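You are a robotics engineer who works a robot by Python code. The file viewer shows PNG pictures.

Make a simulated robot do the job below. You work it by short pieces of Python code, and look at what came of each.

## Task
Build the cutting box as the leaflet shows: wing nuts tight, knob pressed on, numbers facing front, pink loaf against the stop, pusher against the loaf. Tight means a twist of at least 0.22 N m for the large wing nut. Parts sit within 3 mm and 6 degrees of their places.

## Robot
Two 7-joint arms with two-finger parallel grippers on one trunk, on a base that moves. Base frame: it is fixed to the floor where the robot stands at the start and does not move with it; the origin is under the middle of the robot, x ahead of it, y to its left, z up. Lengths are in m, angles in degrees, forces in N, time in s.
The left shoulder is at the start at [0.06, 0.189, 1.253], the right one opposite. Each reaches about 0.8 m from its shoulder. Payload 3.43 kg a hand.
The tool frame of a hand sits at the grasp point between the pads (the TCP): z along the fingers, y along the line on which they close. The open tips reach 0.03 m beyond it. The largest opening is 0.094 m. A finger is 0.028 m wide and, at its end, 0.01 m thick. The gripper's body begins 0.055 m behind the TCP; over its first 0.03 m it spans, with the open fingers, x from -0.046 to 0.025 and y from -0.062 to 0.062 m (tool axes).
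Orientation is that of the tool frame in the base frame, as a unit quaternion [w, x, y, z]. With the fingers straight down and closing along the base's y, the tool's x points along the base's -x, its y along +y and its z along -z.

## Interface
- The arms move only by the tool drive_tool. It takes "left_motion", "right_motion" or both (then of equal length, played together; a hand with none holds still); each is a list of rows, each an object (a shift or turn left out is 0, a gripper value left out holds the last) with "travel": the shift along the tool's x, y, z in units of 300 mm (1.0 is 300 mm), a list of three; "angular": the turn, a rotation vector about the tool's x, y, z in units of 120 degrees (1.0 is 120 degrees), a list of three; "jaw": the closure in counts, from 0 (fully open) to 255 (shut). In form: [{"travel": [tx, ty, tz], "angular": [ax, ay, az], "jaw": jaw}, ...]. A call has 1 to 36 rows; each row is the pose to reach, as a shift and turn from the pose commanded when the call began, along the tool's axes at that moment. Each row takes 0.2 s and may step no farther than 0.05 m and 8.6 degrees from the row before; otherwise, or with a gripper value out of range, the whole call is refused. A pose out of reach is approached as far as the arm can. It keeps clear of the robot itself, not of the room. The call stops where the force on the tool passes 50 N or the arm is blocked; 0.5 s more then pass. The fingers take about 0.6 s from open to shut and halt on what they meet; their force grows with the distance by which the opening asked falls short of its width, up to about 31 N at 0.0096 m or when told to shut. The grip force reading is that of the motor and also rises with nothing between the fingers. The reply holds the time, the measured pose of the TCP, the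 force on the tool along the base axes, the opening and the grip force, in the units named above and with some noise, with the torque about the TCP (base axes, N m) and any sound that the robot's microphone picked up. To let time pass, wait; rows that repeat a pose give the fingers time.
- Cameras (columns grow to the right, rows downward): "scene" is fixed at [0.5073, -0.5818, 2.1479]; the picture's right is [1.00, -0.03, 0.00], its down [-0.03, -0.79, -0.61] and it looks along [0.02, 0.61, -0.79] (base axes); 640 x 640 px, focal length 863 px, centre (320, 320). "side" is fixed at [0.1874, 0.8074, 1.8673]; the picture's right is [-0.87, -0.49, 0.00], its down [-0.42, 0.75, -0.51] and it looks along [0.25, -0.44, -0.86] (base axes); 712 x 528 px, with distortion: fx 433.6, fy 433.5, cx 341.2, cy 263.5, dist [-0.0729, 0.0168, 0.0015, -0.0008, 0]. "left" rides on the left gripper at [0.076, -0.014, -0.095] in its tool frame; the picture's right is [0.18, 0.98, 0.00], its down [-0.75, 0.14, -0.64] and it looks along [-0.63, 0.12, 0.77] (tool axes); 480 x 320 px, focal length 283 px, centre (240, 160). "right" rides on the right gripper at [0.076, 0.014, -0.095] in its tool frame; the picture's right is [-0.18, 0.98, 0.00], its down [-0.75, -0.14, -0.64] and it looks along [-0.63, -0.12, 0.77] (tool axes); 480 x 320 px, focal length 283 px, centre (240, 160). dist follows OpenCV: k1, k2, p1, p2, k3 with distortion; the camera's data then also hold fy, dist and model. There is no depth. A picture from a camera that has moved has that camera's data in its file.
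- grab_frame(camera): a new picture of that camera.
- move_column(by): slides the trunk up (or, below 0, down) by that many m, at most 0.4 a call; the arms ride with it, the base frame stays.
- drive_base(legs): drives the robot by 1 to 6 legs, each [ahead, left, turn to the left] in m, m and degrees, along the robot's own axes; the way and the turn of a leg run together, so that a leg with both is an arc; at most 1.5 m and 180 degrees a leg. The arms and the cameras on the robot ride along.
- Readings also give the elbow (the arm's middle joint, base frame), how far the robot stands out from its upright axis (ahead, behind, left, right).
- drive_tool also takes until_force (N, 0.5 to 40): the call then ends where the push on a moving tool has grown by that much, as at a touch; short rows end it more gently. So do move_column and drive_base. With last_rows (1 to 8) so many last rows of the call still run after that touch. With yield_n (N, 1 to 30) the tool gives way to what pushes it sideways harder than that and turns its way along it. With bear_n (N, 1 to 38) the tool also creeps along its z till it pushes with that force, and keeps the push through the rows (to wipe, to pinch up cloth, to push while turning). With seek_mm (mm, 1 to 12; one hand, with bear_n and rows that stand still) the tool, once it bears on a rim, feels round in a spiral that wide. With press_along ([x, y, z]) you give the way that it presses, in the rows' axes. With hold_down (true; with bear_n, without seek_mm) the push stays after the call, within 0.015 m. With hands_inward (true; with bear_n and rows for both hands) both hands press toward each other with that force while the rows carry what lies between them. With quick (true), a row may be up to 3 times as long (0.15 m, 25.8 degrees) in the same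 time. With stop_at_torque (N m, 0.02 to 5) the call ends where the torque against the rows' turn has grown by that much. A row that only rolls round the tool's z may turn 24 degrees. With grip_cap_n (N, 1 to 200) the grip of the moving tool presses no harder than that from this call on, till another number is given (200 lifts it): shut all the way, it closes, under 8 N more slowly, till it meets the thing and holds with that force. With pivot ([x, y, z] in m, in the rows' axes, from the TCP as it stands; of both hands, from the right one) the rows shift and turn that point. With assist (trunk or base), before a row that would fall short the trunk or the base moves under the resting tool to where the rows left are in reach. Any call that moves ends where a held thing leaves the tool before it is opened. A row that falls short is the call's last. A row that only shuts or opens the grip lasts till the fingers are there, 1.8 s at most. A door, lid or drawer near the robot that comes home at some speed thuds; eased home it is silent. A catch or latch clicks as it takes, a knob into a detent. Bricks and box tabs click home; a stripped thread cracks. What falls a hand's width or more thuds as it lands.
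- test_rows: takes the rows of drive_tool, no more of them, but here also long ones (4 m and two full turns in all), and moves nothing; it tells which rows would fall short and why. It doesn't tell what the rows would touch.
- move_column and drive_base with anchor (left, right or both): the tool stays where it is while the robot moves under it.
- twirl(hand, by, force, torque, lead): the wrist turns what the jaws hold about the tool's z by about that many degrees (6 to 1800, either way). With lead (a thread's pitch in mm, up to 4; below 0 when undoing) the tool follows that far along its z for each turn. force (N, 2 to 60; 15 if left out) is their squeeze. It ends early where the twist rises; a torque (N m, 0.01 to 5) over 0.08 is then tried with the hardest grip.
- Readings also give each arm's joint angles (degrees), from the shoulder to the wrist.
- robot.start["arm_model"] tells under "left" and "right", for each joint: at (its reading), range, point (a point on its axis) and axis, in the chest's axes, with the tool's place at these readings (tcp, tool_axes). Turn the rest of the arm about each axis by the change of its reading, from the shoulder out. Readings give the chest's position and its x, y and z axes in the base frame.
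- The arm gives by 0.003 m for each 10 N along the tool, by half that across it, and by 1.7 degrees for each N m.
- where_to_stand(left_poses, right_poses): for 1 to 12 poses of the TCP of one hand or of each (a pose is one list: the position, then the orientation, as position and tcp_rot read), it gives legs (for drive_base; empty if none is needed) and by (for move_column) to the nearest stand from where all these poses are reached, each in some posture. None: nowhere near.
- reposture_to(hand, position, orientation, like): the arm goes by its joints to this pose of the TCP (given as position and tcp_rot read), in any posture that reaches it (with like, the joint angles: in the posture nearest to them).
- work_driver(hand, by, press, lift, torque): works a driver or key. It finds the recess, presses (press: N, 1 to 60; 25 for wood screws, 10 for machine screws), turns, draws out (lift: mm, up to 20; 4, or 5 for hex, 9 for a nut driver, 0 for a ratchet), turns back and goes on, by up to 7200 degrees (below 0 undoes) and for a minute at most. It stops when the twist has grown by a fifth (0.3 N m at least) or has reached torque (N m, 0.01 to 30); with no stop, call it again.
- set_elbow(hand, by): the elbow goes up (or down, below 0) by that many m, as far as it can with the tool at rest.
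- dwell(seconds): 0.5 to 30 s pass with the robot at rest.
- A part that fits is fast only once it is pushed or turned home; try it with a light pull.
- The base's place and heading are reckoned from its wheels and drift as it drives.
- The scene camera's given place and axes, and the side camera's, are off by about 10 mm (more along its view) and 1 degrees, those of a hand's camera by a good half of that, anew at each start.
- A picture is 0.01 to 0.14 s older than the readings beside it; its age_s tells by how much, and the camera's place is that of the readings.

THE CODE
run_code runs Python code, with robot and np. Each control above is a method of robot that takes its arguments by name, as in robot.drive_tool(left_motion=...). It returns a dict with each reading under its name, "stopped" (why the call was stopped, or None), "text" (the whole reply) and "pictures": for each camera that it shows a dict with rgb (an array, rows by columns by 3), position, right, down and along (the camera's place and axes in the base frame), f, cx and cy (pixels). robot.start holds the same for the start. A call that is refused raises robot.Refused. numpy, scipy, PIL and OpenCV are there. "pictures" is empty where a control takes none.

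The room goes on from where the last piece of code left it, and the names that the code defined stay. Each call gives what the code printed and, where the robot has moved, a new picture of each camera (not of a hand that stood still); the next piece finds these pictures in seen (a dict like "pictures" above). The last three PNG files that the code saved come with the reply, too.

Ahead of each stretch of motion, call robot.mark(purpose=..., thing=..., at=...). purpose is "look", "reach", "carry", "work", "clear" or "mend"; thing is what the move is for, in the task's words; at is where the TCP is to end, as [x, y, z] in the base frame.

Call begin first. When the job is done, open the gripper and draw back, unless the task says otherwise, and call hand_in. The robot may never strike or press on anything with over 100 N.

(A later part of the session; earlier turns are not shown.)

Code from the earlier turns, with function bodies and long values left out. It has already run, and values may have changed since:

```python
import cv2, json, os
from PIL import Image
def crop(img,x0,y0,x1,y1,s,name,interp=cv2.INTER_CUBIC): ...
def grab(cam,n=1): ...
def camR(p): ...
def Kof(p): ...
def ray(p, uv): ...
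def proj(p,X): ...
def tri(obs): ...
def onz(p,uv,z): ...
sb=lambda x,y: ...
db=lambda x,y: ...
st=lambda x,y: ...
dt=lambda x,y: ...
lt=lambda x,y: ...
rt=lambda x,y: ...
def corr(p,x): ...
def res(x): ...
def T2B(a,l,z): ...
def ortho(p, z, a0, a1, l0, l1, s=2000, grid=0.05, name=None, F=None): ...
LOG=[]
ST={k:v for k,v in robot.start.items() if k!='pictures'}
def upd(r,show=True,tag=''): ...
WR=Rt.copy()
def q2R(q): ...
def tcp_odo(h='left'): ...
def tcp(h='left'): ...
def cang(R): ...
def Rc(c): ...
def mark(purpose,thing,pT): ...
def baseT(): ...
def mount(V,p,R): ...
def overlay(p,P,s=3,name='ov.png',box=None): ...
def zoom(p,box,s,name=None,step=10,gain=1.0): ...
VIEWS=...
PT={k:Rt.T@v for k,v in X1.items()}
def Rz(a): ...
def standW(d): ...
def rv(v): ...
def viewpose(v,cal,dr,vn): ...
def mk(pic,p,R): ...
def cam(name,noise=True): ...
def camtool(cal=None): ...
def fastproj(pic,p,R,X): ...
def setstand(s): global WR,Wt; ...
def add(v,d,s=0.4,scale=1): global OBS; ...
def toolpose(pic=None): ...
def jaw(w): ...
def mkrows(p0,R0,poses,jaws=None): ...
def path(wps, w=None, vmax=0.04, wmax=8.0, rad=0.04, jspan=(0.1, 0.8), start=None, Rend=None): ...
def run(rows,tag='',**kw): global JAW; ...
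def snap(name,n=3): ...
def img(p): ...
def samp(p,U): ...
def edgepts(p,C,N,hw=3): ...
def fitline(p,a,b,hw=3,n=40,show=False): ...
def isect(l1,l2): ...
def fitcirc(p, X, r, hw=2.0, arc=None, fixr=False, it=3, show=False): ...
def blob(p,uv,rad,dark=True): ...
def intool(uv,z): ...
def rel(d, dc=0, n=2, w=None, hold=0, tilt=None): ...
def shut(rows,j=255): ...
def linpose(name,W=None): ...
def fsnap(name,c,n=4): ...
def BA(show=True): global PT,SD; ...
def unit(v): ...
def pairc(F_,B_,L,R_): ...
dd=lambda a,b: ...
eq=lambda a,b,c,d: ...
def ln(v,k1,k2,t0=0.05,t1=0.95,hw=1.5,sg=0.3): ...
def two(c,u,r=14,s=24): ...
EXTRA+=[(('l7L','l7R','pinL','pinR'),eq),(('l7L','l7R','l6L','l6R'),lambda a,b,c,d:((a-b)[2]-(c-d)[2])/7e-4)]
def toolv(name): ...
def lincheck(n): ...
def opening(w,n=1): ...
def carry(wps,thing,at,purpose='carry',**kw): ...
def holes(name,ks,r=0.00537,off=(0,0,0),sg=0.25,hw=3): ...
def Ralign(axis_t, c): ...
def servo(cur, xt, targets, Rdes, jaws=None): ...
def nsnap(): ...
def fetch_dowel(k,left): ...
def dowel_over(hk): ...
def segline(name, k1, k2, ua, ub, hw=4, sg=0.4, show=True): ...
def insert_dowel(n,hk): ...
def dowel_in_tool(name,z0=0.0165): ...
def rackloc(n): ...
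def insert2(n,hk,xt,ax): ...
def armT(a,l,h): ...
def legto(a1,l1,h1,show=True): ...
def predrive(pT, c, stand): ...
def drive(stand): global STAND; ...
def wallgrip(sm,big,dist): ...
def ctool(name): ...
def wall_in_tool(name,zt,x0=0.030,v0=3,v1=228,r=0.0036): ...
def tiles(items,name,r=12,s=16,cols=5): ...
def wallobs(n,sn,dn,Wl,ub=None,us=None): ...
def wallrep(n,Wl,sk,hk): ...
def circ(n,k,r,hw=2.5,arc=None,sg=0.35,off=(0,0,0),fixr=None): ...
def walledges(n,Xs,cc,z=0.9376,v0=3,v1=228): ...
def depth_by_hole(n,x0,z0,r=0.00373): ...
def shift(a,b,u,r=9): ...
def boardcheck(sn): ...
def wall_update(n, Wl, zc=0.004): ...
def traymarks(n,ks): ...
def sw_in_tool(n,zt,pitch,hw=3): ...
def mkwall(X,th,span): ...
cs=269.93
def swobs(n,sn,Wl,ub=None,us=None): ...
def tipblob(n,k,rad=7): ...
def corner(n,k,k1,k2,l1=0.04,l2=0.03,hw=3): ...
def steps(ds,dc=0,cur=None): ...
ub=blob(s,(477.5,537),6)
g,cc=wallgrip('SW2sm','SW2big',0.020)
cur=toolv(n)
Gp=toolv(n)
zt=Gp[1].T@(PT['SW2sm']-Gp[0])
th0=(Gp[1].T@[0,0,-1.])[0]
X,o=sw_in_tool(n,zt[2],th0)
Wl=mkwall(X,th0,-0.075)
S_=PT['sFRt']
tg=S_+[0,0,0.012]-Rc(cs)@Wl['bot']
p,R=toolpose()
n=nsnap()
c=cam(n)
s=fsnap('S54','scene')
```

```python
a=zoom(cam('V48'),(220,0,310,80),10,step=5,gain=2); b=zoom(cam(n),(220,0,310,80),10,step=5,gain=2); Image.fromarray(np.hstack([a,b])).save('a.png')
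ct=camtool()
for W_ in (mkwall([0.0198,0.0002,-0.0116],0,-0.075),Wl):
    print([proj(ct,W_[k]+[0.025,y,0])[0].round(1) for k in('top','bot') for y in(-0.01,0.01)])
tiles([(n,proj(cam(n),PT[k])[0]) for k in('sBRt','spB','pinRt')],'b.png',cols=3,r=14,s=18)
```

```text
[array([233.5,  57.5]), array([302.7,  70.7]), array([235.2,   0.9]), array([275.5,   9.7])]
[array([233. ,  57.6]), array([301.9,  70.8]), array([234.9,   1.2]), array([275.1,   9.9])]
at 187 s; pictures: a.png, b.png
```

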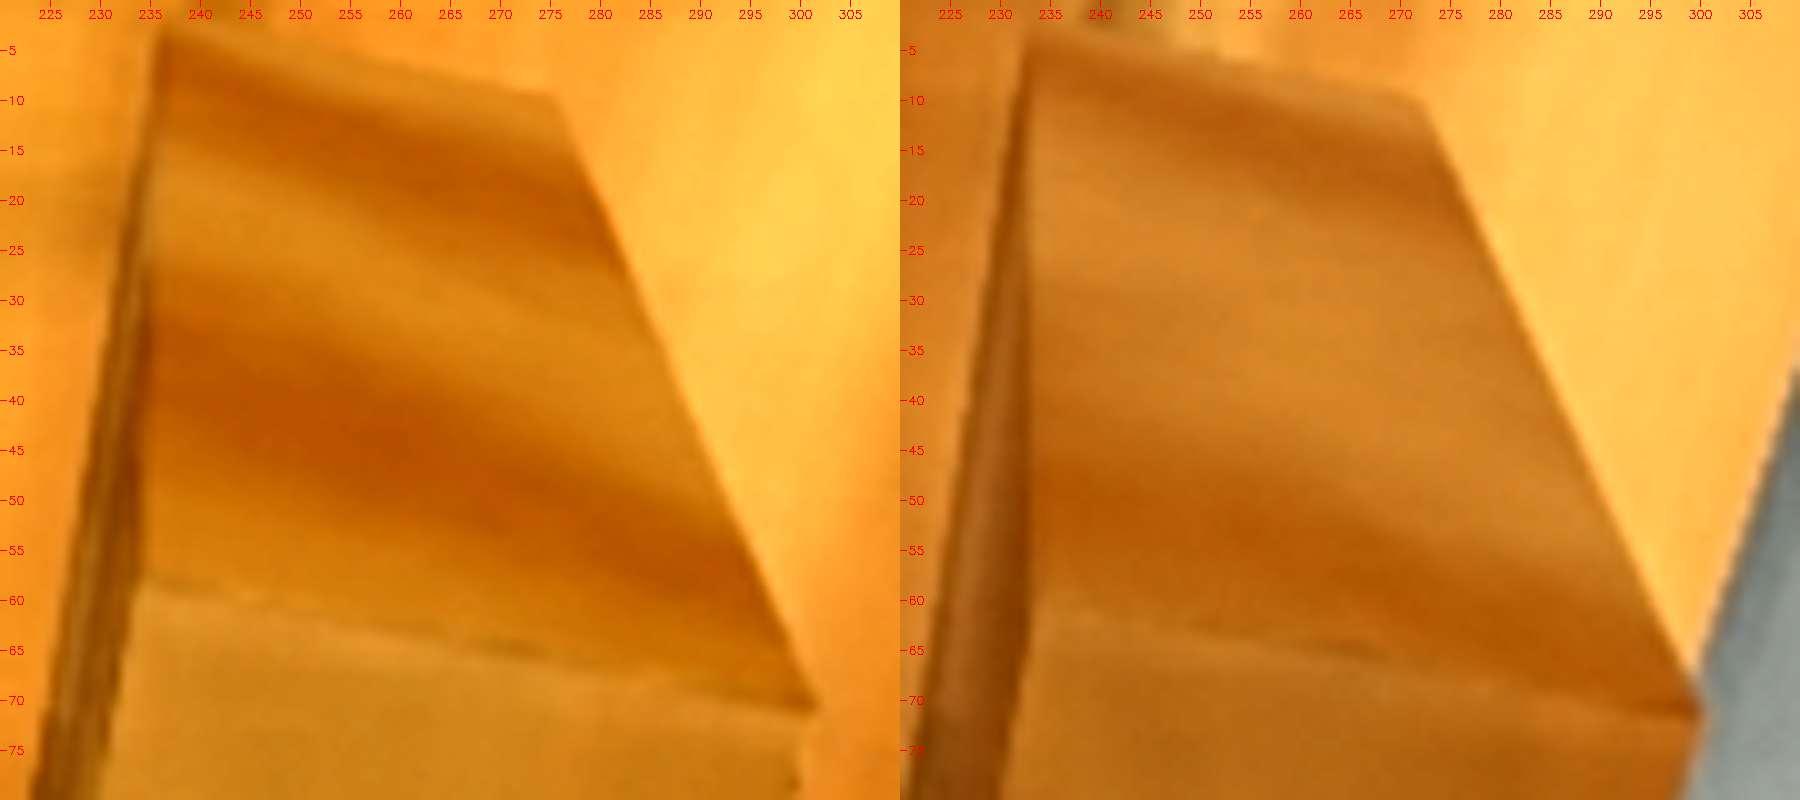

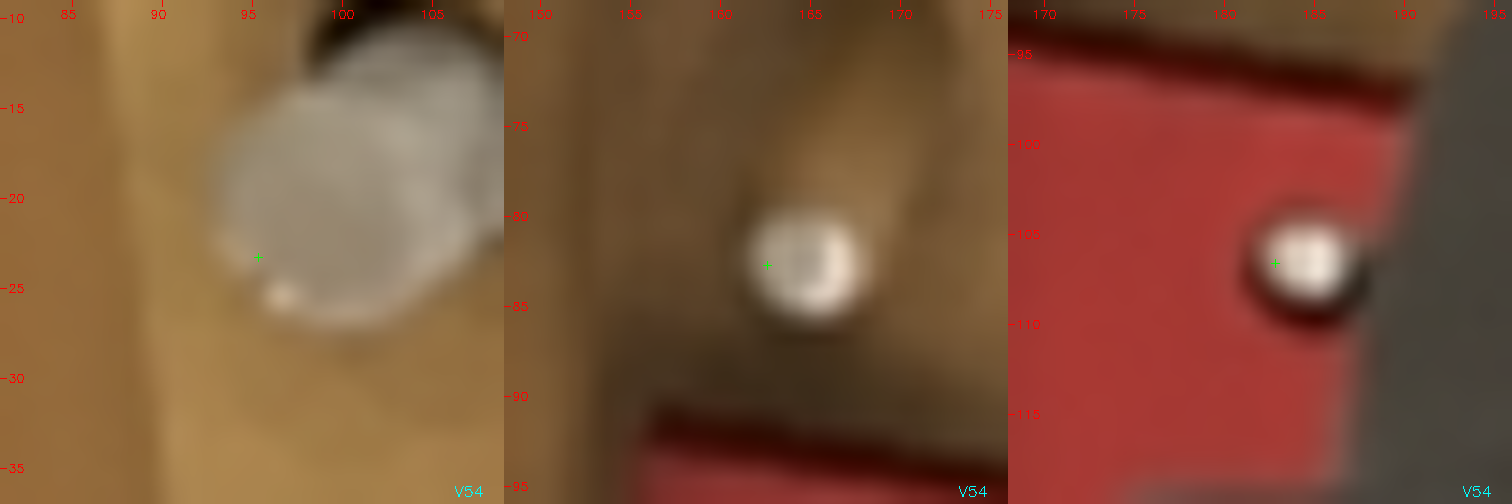

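```python
Wl['top']=np.array([0.0195,0.0,-0.0113]); Wl['bot']=np.array([0.0193,-0.0014,0.0637]); Wl['ax']=unit(Wl['bot']-Wl['top'])
add(n,{'sBRt':(98.3,21.0),'spB':(164.6,82.8),'pinRt':(184.5,106.3)},0.35); circ(n,'XB',0.0054,hw=4,sg=0.25); circ(n,'WB',0.0054,hw=4,sg=0.25)
segline(n,'c_FL','c_FR',('v',5),('v',65)); segline(n,'c_BL','c_BR',('v',5),('v',200))
swobs(n,'S54',Wl,None,(479.2,583.2)); BA(); wallrep(n,Wl,'sFRt','dFR')
S_=PT['sFRt']
run(servo(toolv(n),Wl['bot'],[(S_+[0,0,0.003],3),(S_+[0,0,-0.014],6),(np.r_[S_[:2],0.910],10)],Ralign(Wl['ax'],cs)),'wall on stud',until_force=4)
n=nsnap(); c=cam(n); s=fsnap('S55','scene'); print('foot z',toolpose()[0][2]-Wl['bot'][2])
tiles([(n,proj(cam(n),PT[k])[0]) for k in('sBRt','spB','pinRt')],'b.png',cols=3,r=14,s=18); zoom(cam(n),(220,0,310,80),10,'a.png',step=5,gain=2);
```

```text
circ [ 0.6398 -0.4558  0.9572] d 10.78 mm mad 0.08 mm
circ [ 0.6396 -0.4109  0.9573] d 10.66 mm mad 0.04 mm
line mad 0.1 g 24.7
line mad 0.05 g 11.7
left [-0.5 -0.9  6.2] [ 0.16  0.56 -0.04] +- [0.2 0.3 0.4] [0.05 0.04 0.04] tip [-0.2  0.6 -0.4] 1.1 cam [ 0.0727 -0.0139 -0.0897]
drift {2: array([-1.51,  5.88,  1.38]), 3: array([-0.76,  6.66,  1.38])}
V52 [-0.24 -0.52  0.82] [-0.019  0.024 -0.052]
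V54 [ 0.77  0.88 -0.14] [-0.044 -0.064  0.004]
tool [ 0.5605 -0.5107  1.0444] c 270.02 lean [1.03 0.13] stud hole - stud tip [ 2.3 -0.5 11.4] dowel hole - hole [ 1.7 -1.2 77.7]
wall on stud | t 189.5 stop: stopped in row 11 (left hand): the force on the tool changed by as much as was asked; the commanded pose now lies on the row's line, as far along as the tool got | T [ 0.5597 -0.509   1.0223] c 270.00 tilt [-0.81 -0.21] F [ 0.2 -0.6  0. ] M [-0.04 -0.06 -0.03] w 0.0237 g 30.5 j7 145.8
    ["stopped in row 11 (left hand): the force on the tool changed by as much as was asked; the commanded pose now lies on the row's line, as far along as the tool got"]
    cam-derived [ 0.5581 -0.5114  1.0204] c 270.03 tilt [-0.78 -0.1 ] rows 19
foot z 0.9566653581742769
at 190 s; pictures: scene, left, side, b.png, a.png
```

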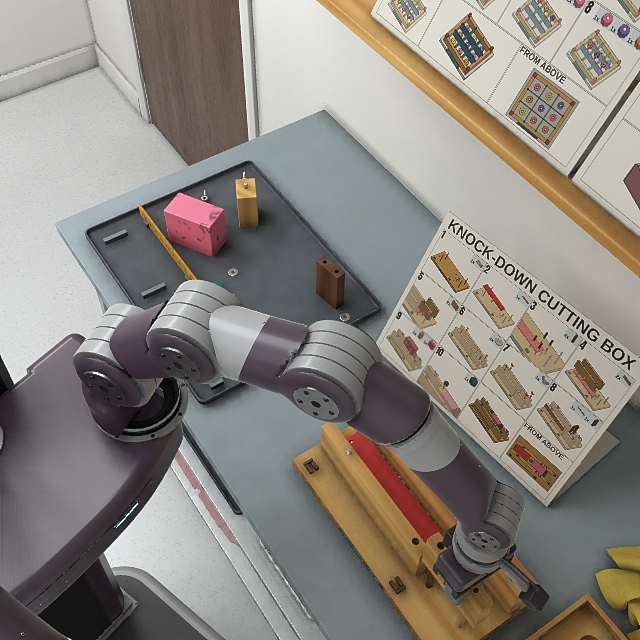

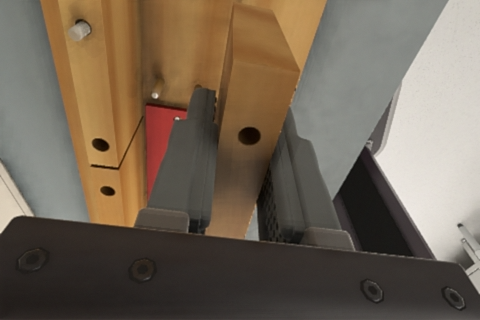

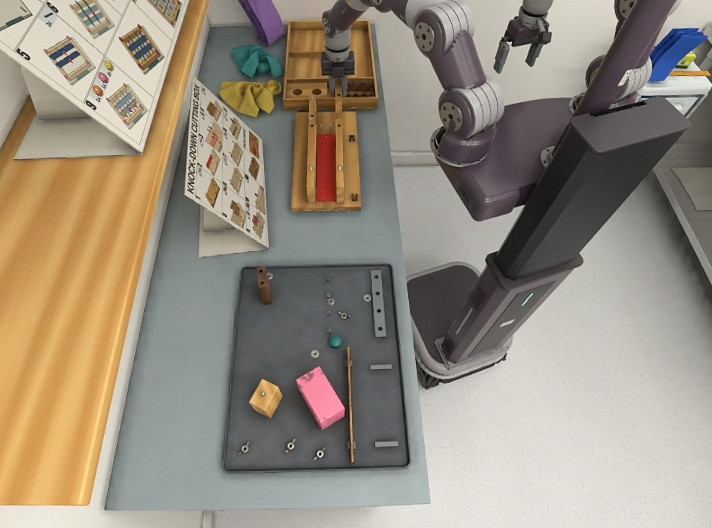

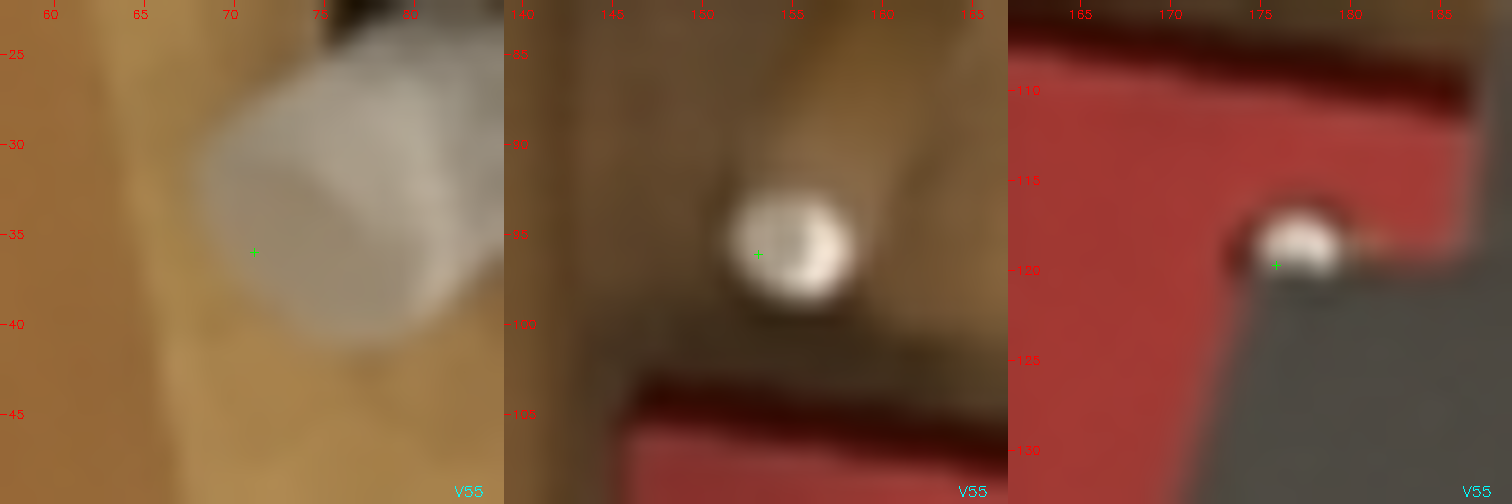

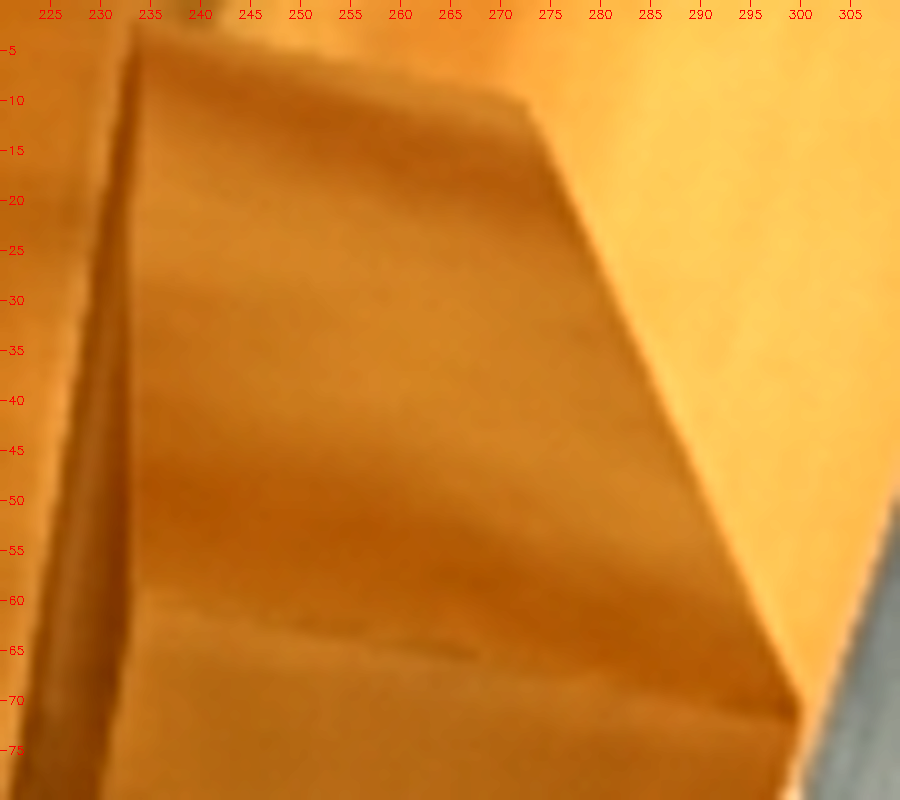

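```python
n='V55'
Image.fromarray(cv2.resize(cam(n)['rgb'],None,fx=2,fy=2,interpolation=cv2.INTER_CUBIC)).save('v55.png')
add(n,{'sBRt':(74.5,36.0),'spB':(154.9,95.8),'pinRt':(177.1,119.0)},0.5)
BA(show=False)
circ(n,'XB',0.0054,hw=4); circ(n,'WB',0.0054,hw=4)
segline(n,'c_FL','c_FR',('v',5),('v',65)); segline(n,'c_BL','c_BR',('v',5),('v',200))
BA(show=False); wallrep(n,Wl,'sFRt','dFR')
print(toolpose(), ST['left_wrist_force'])
```

```text
circ [ 0.641  -0.4554  0.9574] d 10.89 mm mad 0.08 mm
circ [ 0.6409 -0.4105  0.9574] d 10.71 mm mad 0.04 mm
line mad 0.05 g 24.3
line mad 0.07 g 11.4
tool [ 0.559  -0.5114  1.0212] c 270.04 lean [0.29 0.09] stud hole - stud tip [  0.   -1.2 -11.9] dowel hole - hole [-0.6 -2.  54.4]
(array([ 0.5583, -0.5114,  1.0204]), array([[ 0.0007, -0.9999, -0.0136],
       [-1.    , -0.0007, -0.0018],
       [ 0.0018,  0.0136, -0.9999]])) [0.5, -0.4, 0.0]
at 190 s; pictures: v55.png
```

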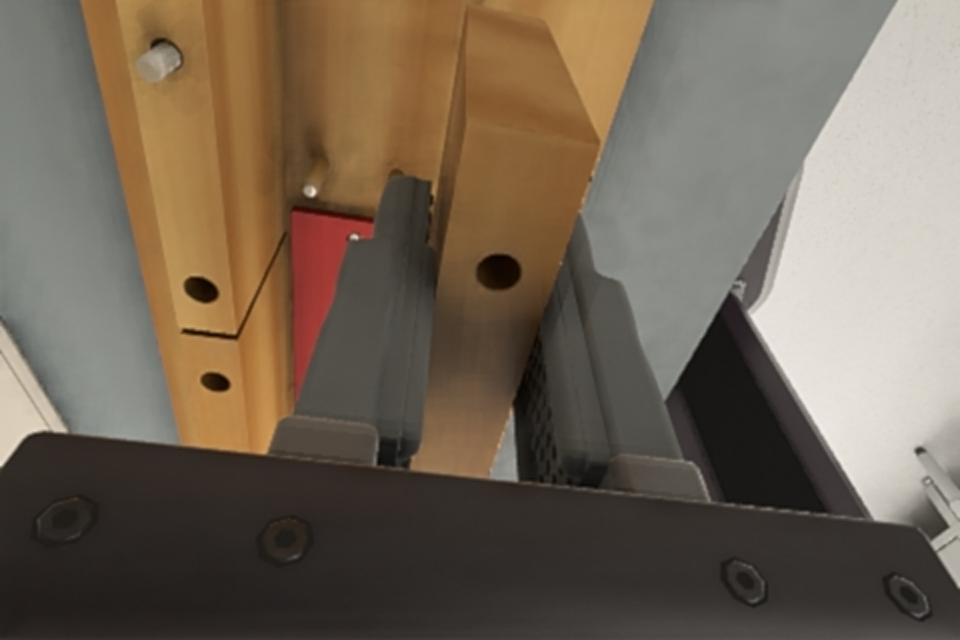

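```python
ca,cl=0.0,1.2
ds=[(0.6*ca,0.6*cl,-0.7),(1.1*ca,1.1*cl,-1.4),(1.7*ca,1.7*cl,-2.2),(1.7*ca,1.7*cl,-3.5)]+[(ca,cl,z) for z in np.linspace(-7,-46,9)]
mark('carry','short wall',np.array([0.559,-0.510,0.947]))
r=run(steps(ds),'down the stud',until_force=8)
n=nsnap(); print(n)
```

```text
down the stud | t 191.2 stop: stopped in row 6 (left hand): the force on the tool changed by as much as was asked; the commanded pose now lies on the row's line, as far along as the tool got | T [ 0.5612 -0.5086  1.0221] c 270.01 tilt [-1.05 -0.48] F [ 0.8 -0.4  0.9] M [-0.05 -0.06 -0.01] w 0.0237 g 30.8 j7 145.1
    ["stopped in row 6 (left hand): the force on the tool changed by as much as was asked; the commanded pose now lies on the row's line, as far along as the tool got"]
    cam-derived [ 0.5588 -0.5099  1.0208] c 269.96 tilt [-1.06 -0.42] rows 13
V56
at 191 s; pictures: scene, side
```

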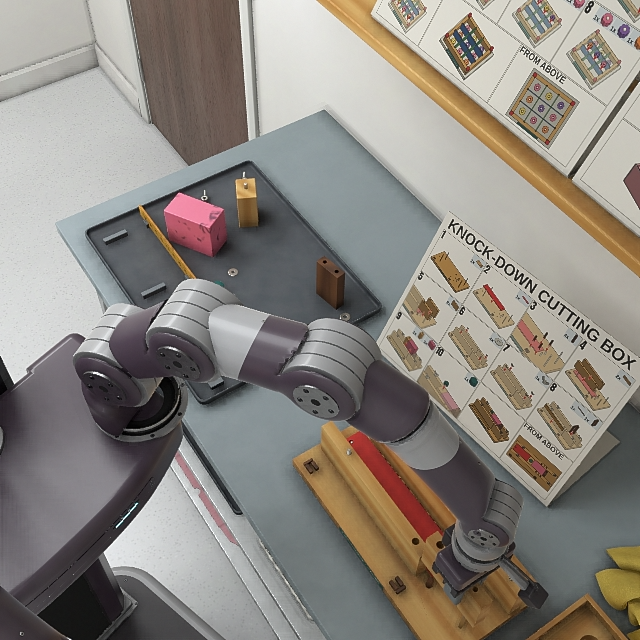

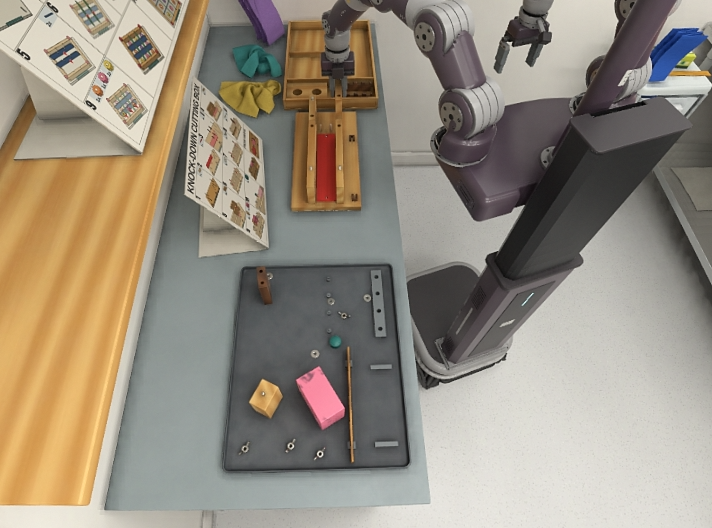

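```python
n='V56'
Image.fromarray(cv2.resize(cam(n)['rgb'],None,fx=2,fy=2,interpolation=cv2.INTER_CUBIC)).save('v56.png')
ks=['sBRt','spB','pinRt']
tiles([(v,proj(cam(v),PT[k])) for v in ['V55',n] for k in ks],'t.png',cols=3)
for k in ks: print(k,proj(cam(n),PT[k]))
for t,l in LOG[-12:]: print(t,l.get('clock'),np.round(WR.T@np.array(l['left_wrist_force']),1),np.round(WR.T@np.array(l['left_ft_torque']),2),l.get('stopped'))
```

```text
Traceback (most recent call last):
  File "code87", line 5, in <module>
    tiles([(v,proj(cam(v),PT[k])) for v in ['V55',n] for k in ks],'t.png',cols=3)
    ~~~~~^^^^^^^^^^^^^^^^^^^^^^^^^^^^^^^^^^^^^^^^^^^^^^^^^^^^^^^^^^^^^^^^^^^^^^^^
  File "code50", line 6, in tiles
    x0=int(np.clip(u[0]-r,0,W-2*r));y0=int(np.clip(u[1]-r,0,H-2*r)); im=zoom(c,(x0,y0,x0+2*r,y0+2*r),s,step=5)
TypeError: only length-1 arrays can be converted to Python scalars
at 191 s; pictures: v56.png
```

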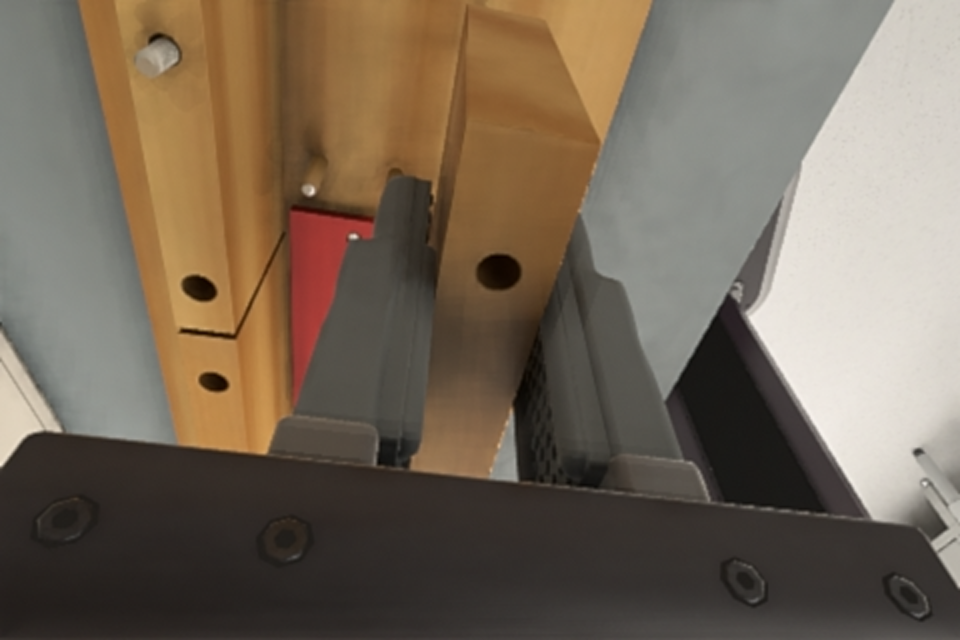

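```python
n='V56'
ks=['sBRt','spB','pinRt']
tiles([(v,proj(cam(v),PT[k]).ravel()) for v in ['V55',n] for k in ks],'t.png',cols=3)
for k in ks: print(k,proj(cam(n),PT[k]))
for t,l in LOG[-22:]: print(t,l.get('clock'),np.round(WR.T@np.array(l['left_wrist_force']),1),np.round(WR.T@np.array(l['left_ft_torque']),2),(l.get('stopped') or '')[:30])
```

```text
sBRt [[72.111 33.773]]
spB [[153.5303  95.3177]]
pinRt [[176.1681 119.1438]]
carry long wall 129.3 [ 0.8  0.7 -1.9] [ 0.04 -0.   -0.02] 
wall on stud 131.9 [-0.5 -0.1 -2.3] [ 0.05  0.03 -0.03] stopped in row 10 (left hand):
wall on stud 133.2 [-0.  -0.7 -2.7] [-0.07 -0.04  0.  ] stopped in row 4 (left hand): 
seek 142.1 [0.3 1.8 0.4] [-0.03  0.01  0.01] stopped in row 2 (left hand): 
upright 144.7 [-0.8 -0.2 -2.3] [ 0.02 -0.01 -0.02] 
seat wall 147.6 [-1.7 -0.9 -0.1] [-0.2   0.03 -0.02] stopped in row 10 (left hand):
open 148.2 [0.2 0.8 0.4] [ 0.03 -0.01 -0.03] 
reach short wall 152.6 [-0.   0.8  0.1] [-0.01  0.02  0.  ] 
down 155.3 [ 0.3  0.2 -0.2] [ 0.    0.02 -0.03] 
grip wall 155.8 [-0.1  0.4  0.6] [-0.06  0.02 -0.04] 
carry short wall 161.8 [-0.1  0.  -0.6] [-0.   -0.01  0.02] 
drive 164.1 [-0.9 -0.1 -1.3] [-0.03  0.03  0.02] 
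wall on stud 167.0 [-0.1 -0.3 -1.4] [-0.02  0.    0.02] stopped in row 12 (left hand):
wall on stud 170.6 [ 0.5 -0.9 -1. ] [-0.02  0.01  0.02] 
seat wall 172.8 [-1.  -1.   8.5] [ 0.07 -0.05  0.02] 
open 174.3 [ 0.3 -0.1  0.3] [ 0.02 -0.    0.  ] 
reach short wall 179.2 [-0.3  1.  -0.5] [-0.01  0.    0.03] 
down 181.8 [-0.3 -0.5 -0.9] [0.   0.   0.01] 
grip wall 182.4 [ 0.1 -0.   0.4] [ 0.04 -0.03  0.  ] 
carry short wall 186.9 [-0.3  0.2 -0.8] [-0.    0.04  0.  ] 
wall on stud 189.5 [ 0.2 -0.6  0. ] [-0.04 -0.06 -0.03] stopped in row 11 (left hand):
down the stud 191.2 [ 0.8 -0.4  0.9] [-0.05 -0.06 -0.01] stopped in row 6 (left hand):
at 191 s; pictures: t.png
```

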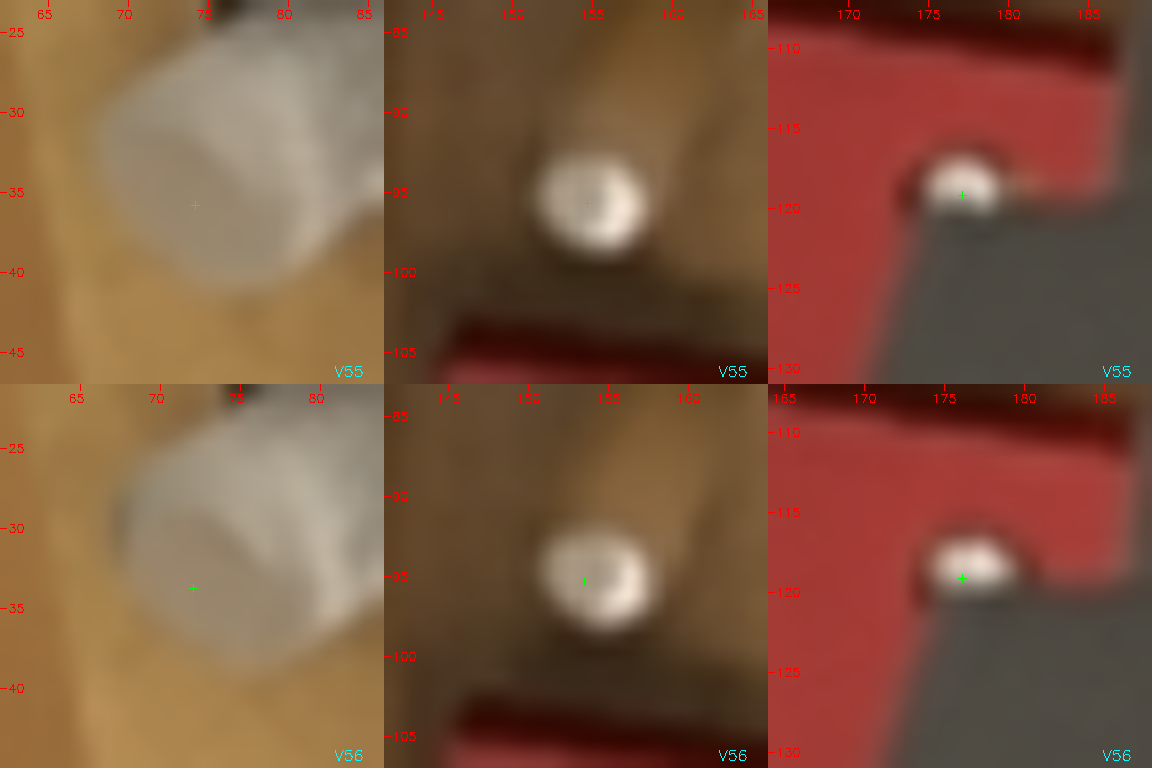

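```python
add(n,{'sBRt':(73.9,33.9),'spB':(154.4,95.0),'pinRt':(177.1,118.7)},0.5)
BA(show=False)
circ(n,'XB',0.0054,hw=4); circ(n,'WB',0.0054,hw=4)
segline(n,'c_FL','c_FR',('v',5),('v',65)); segline(n,'c_BL','c_BR',('v',5),('v',200))
BA(show=False); wallrep('V55',Wl,'sFRt','dFR'); wallrep(n,Wl,'sFRt','dFR')
print(Wl)
print({k:np.round(PT[k],4) for k in ['sFRt','sBRt','dFR','dBR','XB','WB','WF'] if k in PT})
print([ (v,VIEWS[v].get('w')) for v in list(VIEWS)[-16:]])
```

```text
circ [ 0.6414 -0.4553  0.9573] d 10.93 mm mad 0.06 mm
circ [ 0.6413 -0.4103  0.9574] d 10.72 mm mad 0.08 mm
line mad 0.09 g 25.9
line mad 0.06 g 11.7
tool [ 0.559  -0.5114  1.0212] c 270.03 lean [0.29 0.08] stud hole - stud tip [  0.1  -1.2 -11.9] dowel hole - hole [-0.6 -2.  54.3]
tool [ 0.5592 -0.51    1.0211] c 270.01 lean [ 0.02 -0.25] stud hole - stud tip [ -0.   -0.1 -11.8] dowel hole - hole [-0.7 -0.9 53.9]
{'top': array([ 0.0195,  0.    , -0.0113]), 'ax': array([-0.0027, -0.0187,  0.9998]), 'span': -0.075, 'z0': np.float64(-0.011281830931590424), 'th0': np.float64(-0.00025669114055606746), 'bot': array([ 0.0193, -0.0014,  0.0637])}
{'sFRt': array([ 0.5595, -0.5296,  0.9694]), 'sBRt': array([ 0.6404, -0.5298,  0.9693]), 'dFR': array([ 0.5601, -0.4538,  0.9033]), 'dBR': array([ 0.6412, -0.4543,  0.9033]), 'XB': array([ 0.641 , -0.4552,  0.9573]), 'WB': array([ 0.6409, -0.4103,  0.9573]), 'WF': array([ 0.5593, -0.4095,  0.9574])}
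[('S47', None), ('V48', 0.0237), ('S48', None), ('V49', 0.0237), ('S49', None), ('V50', 0.0237), ('S50', None), ('V51', 0.0358), ('S51', None), ('V52', 0.0358), ('V53', 0.0237), ('V54', 0.0237), ('S54', None), ('V55', 0.0237), ('S55', None), ('V56', 0.0237)]
at 191 s; pictures: none, as the robot has not moved
```

```python
ca,cl=1.1,0.0
ds=[(0.5*ca,0,-0.6),(1.0*ca,0,-1.2),(1.5*ca,0,-1.9),(1.9*ca,0,-2.7),(1.9*ca,0,-3.6)]+[(ca,cl,z) for z in np.linspace(-7,-46,9)]
mark('carry','short wall',np.array([0.560,-0.510,0.947]))
r=run(steps(ds),'down the stud',until_force=8)
n=nsnap(); print(n)
```

```text
down the stud | t 192.7 stop: stopped in row 5 (left hand): the force on the tool changed by as much as was asked; the commanded pose now lies on the row's line, as far along as the tool got | T [ 0.5619 -0.5084  1.0217] c 270.01 tilt [-1.24  0.07] F [-0.3  0.6 -1.2] M [-0.03  0.03 -0.01] w 0.0235 g 30.8 j7 145.1
    ["stopped in row 5 (left hand): the force on the tool changed by as much as was asked; the commanded pose now lies on the row's line, as far along as the tool got"]
    cam-derived [ 0.5609 -0.5088  1.0192] c 269.98 tilt [-1.3   0.03] rows 14
V57
at 193 s; pictures: scene, side
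```

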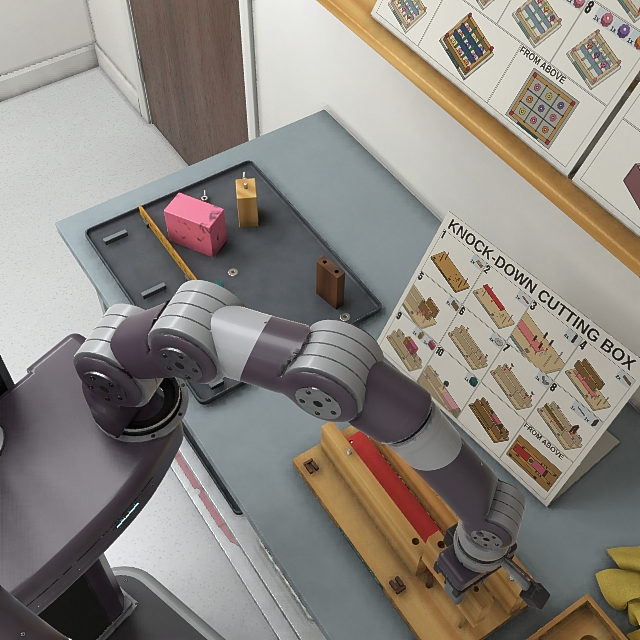

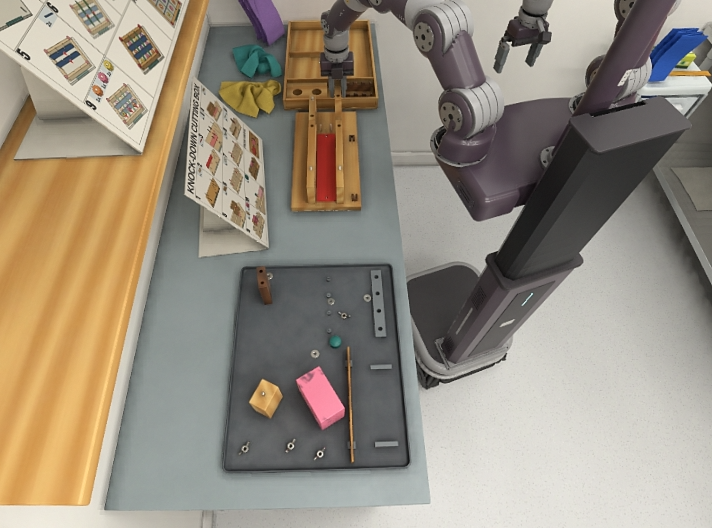

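```python
n='V57'
Image.fromarray(cv2.resize(cam(n)['rgb'],None,fx=2,fy=2,interpolation=cv2.INTER_CUBIC)).save('v57.png')
tiles([(v,proj(cam(v),PT[k]).ravel()) for v in ['V56',n] for k in ks],'t.png',cols=3)
print(r['text'])
```

```text
clock: 192.7
left_position: [0.7366, -0.163, 1.0217]
left_tcp_rot: [0.009, 0.863, -0.505, -0.006]
left_wrist_force: [-0.6, 0.4, -1.2]
left_ft_torque: [-0.04, 0.01, -0.01]
left_grip_width: 0.0235
left_finger_force: 30.8
left_joint angles: [16.0, 46.4, 25.5, 65.8, 1.4, 43.0, 145.1]
left_elbow: [0.5513, -0.0689, 1.4065]
right_position: [0.2837, -0.3571, 1.1573]
right_tcp_rot: [0.0, 0.366, 0.931, -0.001]
right_wrist_force: [0.4, 0.0, -0.2]
right_ft_torque: [0.0, 0.02, -0.01]
right_grip_width: 0.0943
right_finger_force: 0.2
right_joint angles: [-12.4, 9.4, 6.4, 133.8, -0.1, 30.4, 12.5]
right_elbow: [0.1342, -0.2704, 1.5804]
left joints allow a turn about the tool's z of: [310.0, -20.0]
trunk travel left (down, up): [-0.851, 0.139]
robot x, y, heading: [0.1323, -0.0376, -42.7]
stands out: [0.63, 0.25, 0.375, 0.266]
chest position: [0.1375, -0.0405, 1.2791]
chest axes: [[0.7331, -0.6801, -0.0023], [0.6801, 0.7331, -0.0009], [0.0023, -0.0009, 1.0]]
stops so far: 1, the hardest at 52 N
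stopped in row 5 (left hand): the force on the tool changed by as much as was asked; the commanded pose now lies on the row's line, as far along as the tool got
at 193 s; pictures: v57.png, t.png
```

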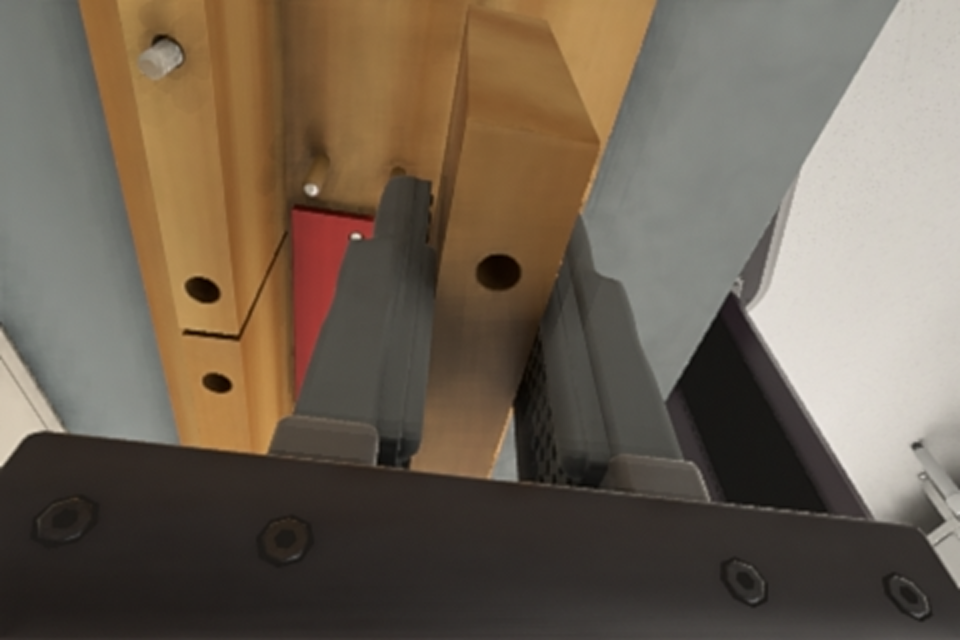

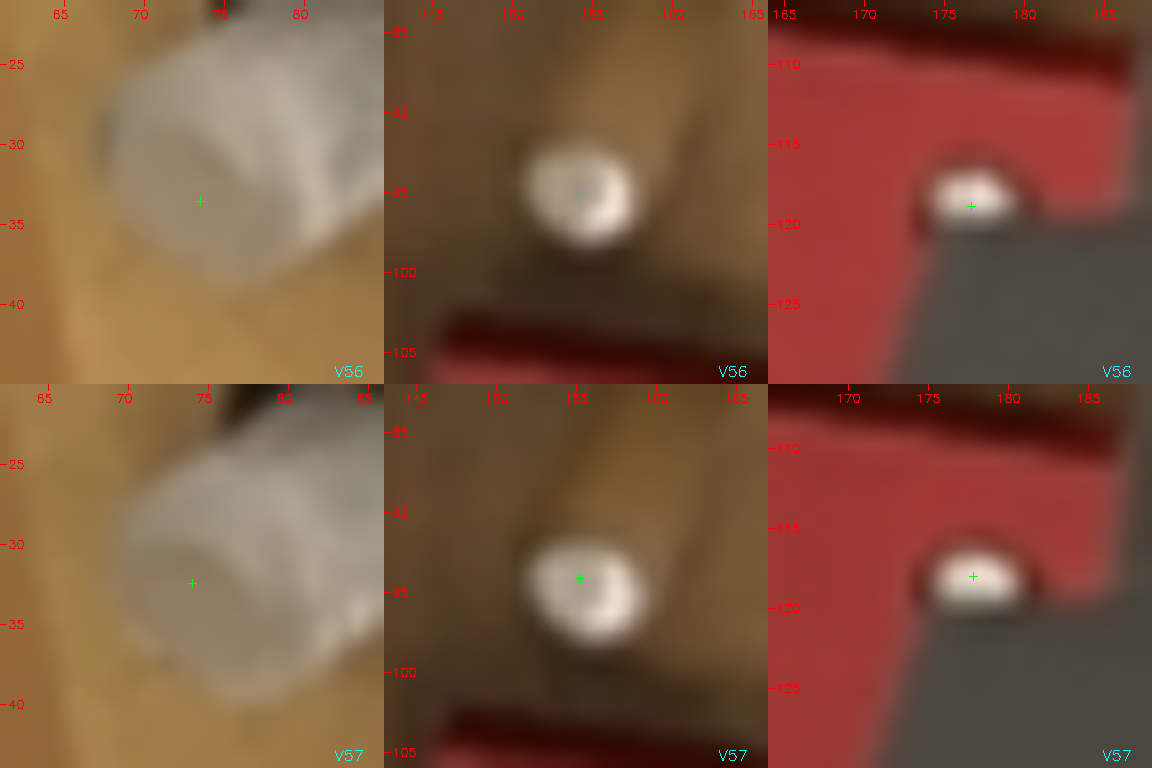

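```python
add(n,{'sBRt':(75.5,34.9),'spB':(155.9,94.9),'pinRt':(178.2,118.5)},0.5)
BA(show=False)
circ(n,'XB',0.0054,hw=4); circ(n,'WB',0.0054,hw=4)
segline(n,'c_FL','c_FR',('v',5),('v',65)); segline(n,'c_BL','c_BR',('v',5),('v',200))
BA(show=False); 
for v in ['V55','V56','V57']: wallrep(v,Wl,'sFRt','dFR')
fsnap('S57','scene'); 
zoom(cam('S57'),(400,520,520,640),8,'s.png')
a=zoom(cam('V55'),(215,0,315,100),8); b=zoom(cam('V57'),(215,0,315,100),8); Image.fromarray(np.hstack([a,b])).save('h.png')
```

```text
circ [ 0.6412 -0.4554  0.9573] d 10.88 mm mad 0.05 mm
circ [ 0.641  -0.4107  0.9573] d 10.71 mm mad 0.06 mm
line mad 0.09 g 24.3
line mad 0.05 g 11.4
tool [ 0.559  -0.5113  1.0211] c 270.02 lean [0.28 0.08] stud hole - stud tip [  0.1  -1.2 -11.9] dowel hole - hole [-0.6 -1.9 54.3]
tool [ 0.5592 -0.5099  1.0211] c 270.01 lean [ 0.02 -0.26] stud hole - stud tip [ -0.   -0.1 -11.9] dowel hole - hole [-0.7 -0.8 53.9]
tool [ 0.561  -0.5098  1.0197] c 269.98 lean [-0.24  0.19] stud hole - stud tip [  1.5   0.5 -13.4] dowel hole - hole [ 0.9 -0.3 53. ]
at 193 s; pictures: s.png, h.png
```

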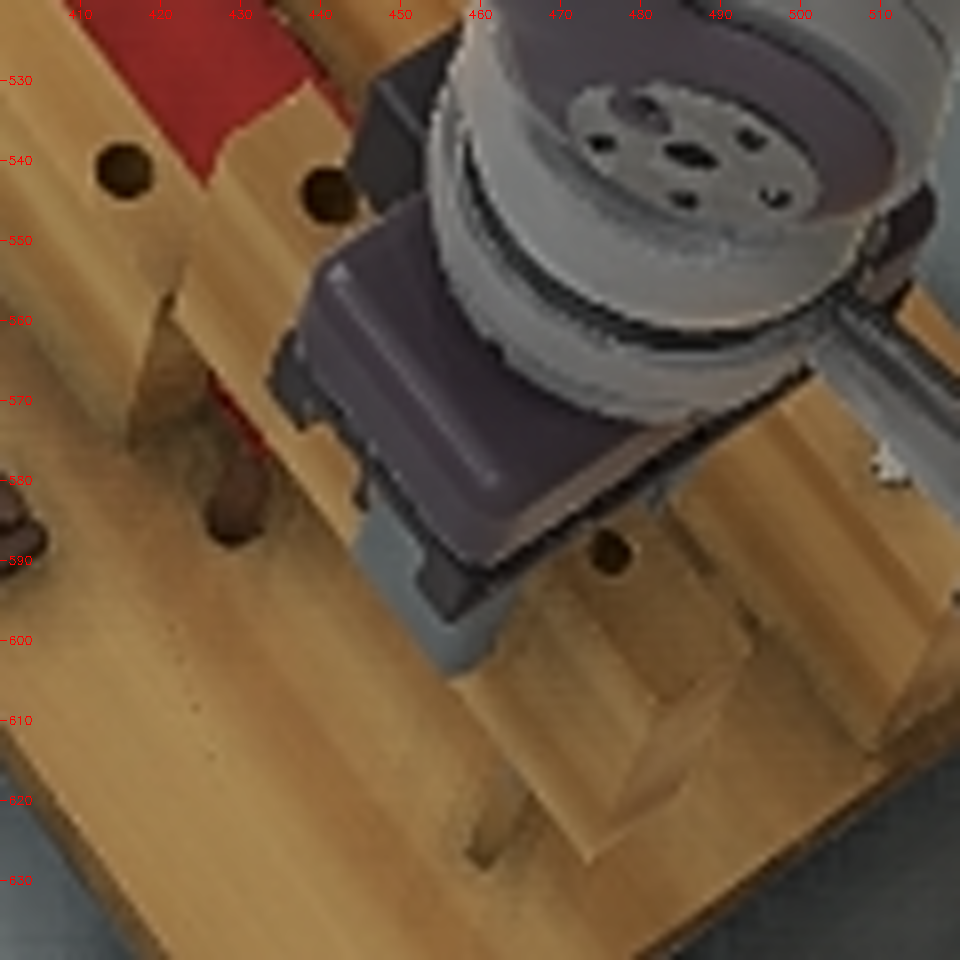

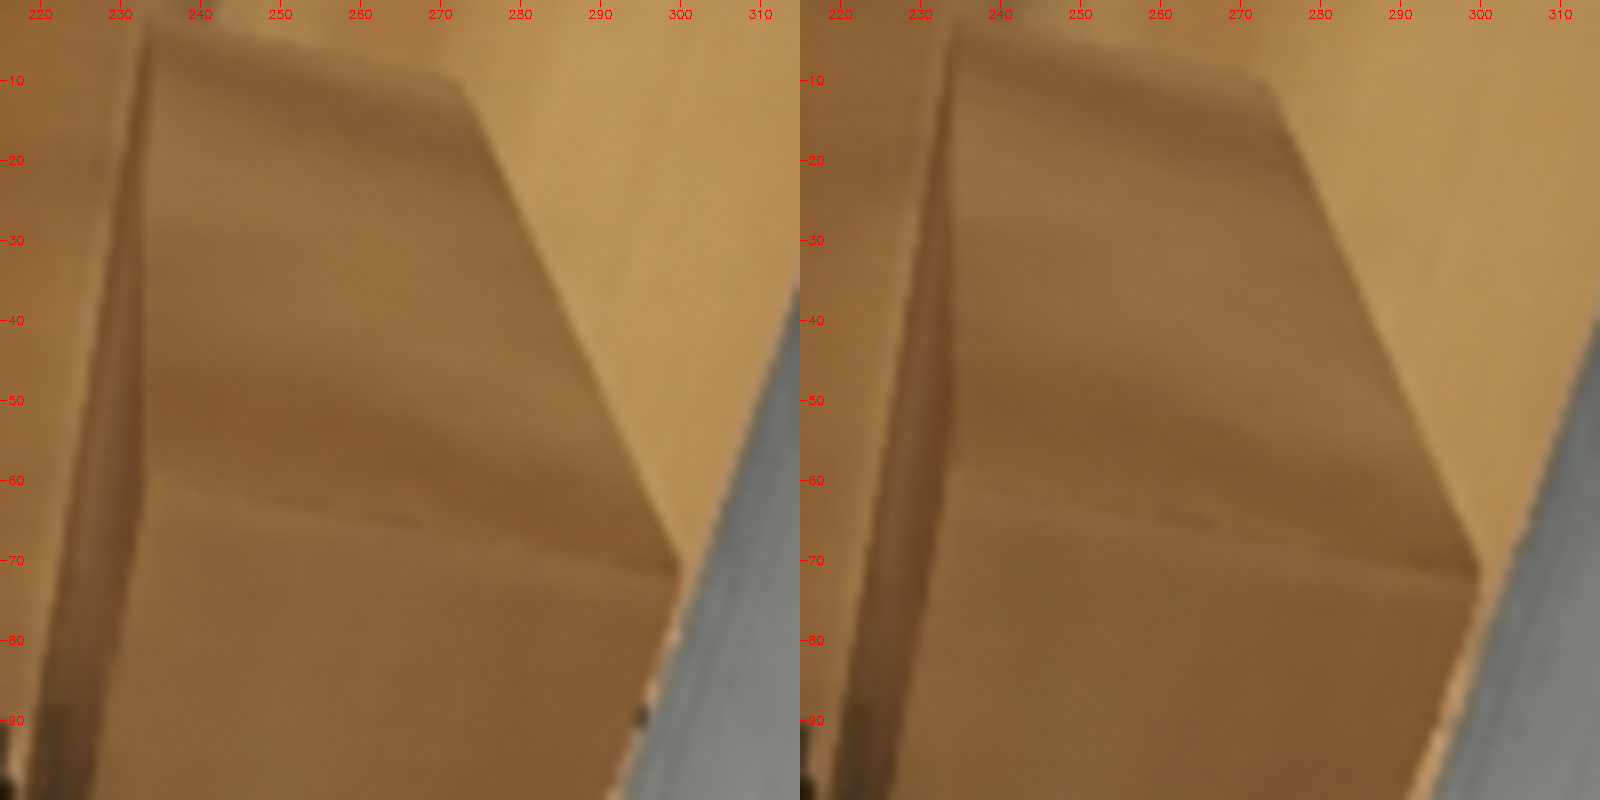

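```python
ds=[(0,0,-1.5),(0,0,-4)]+[(-0.3,0,z) for z in np.linspace(-8,-43,8)]
mark('carry','short wall',np.array([0.560,-0.510,0.947]))
r=run(steps(ds),'down the stud',until_force=8)
n=nsnap(); print(n)
Image.fromarray(cv2.resize(cam(n)['rgb'],None,fx=2,fy=2,interpolation=cv2.INTER_CUBIC)).save('v.png')
```

```text
down the stud | t 195.6 stop: None | T [ 0.5619 -0.5078  0.9785] c 270.01 tilt [-1.24  0.07] F [-1.4 -1.3 -1.4] M [-0.05  0.03 -0.02] w 0.0235 g 31.2 j7 144.8
    cam-derived [ 0.5615 -0.5094  0.9781] c 269.87 tilt [-1.24  0.09] rows 10
V58
at 196 s; pictures: scene, left, side, v.png
```

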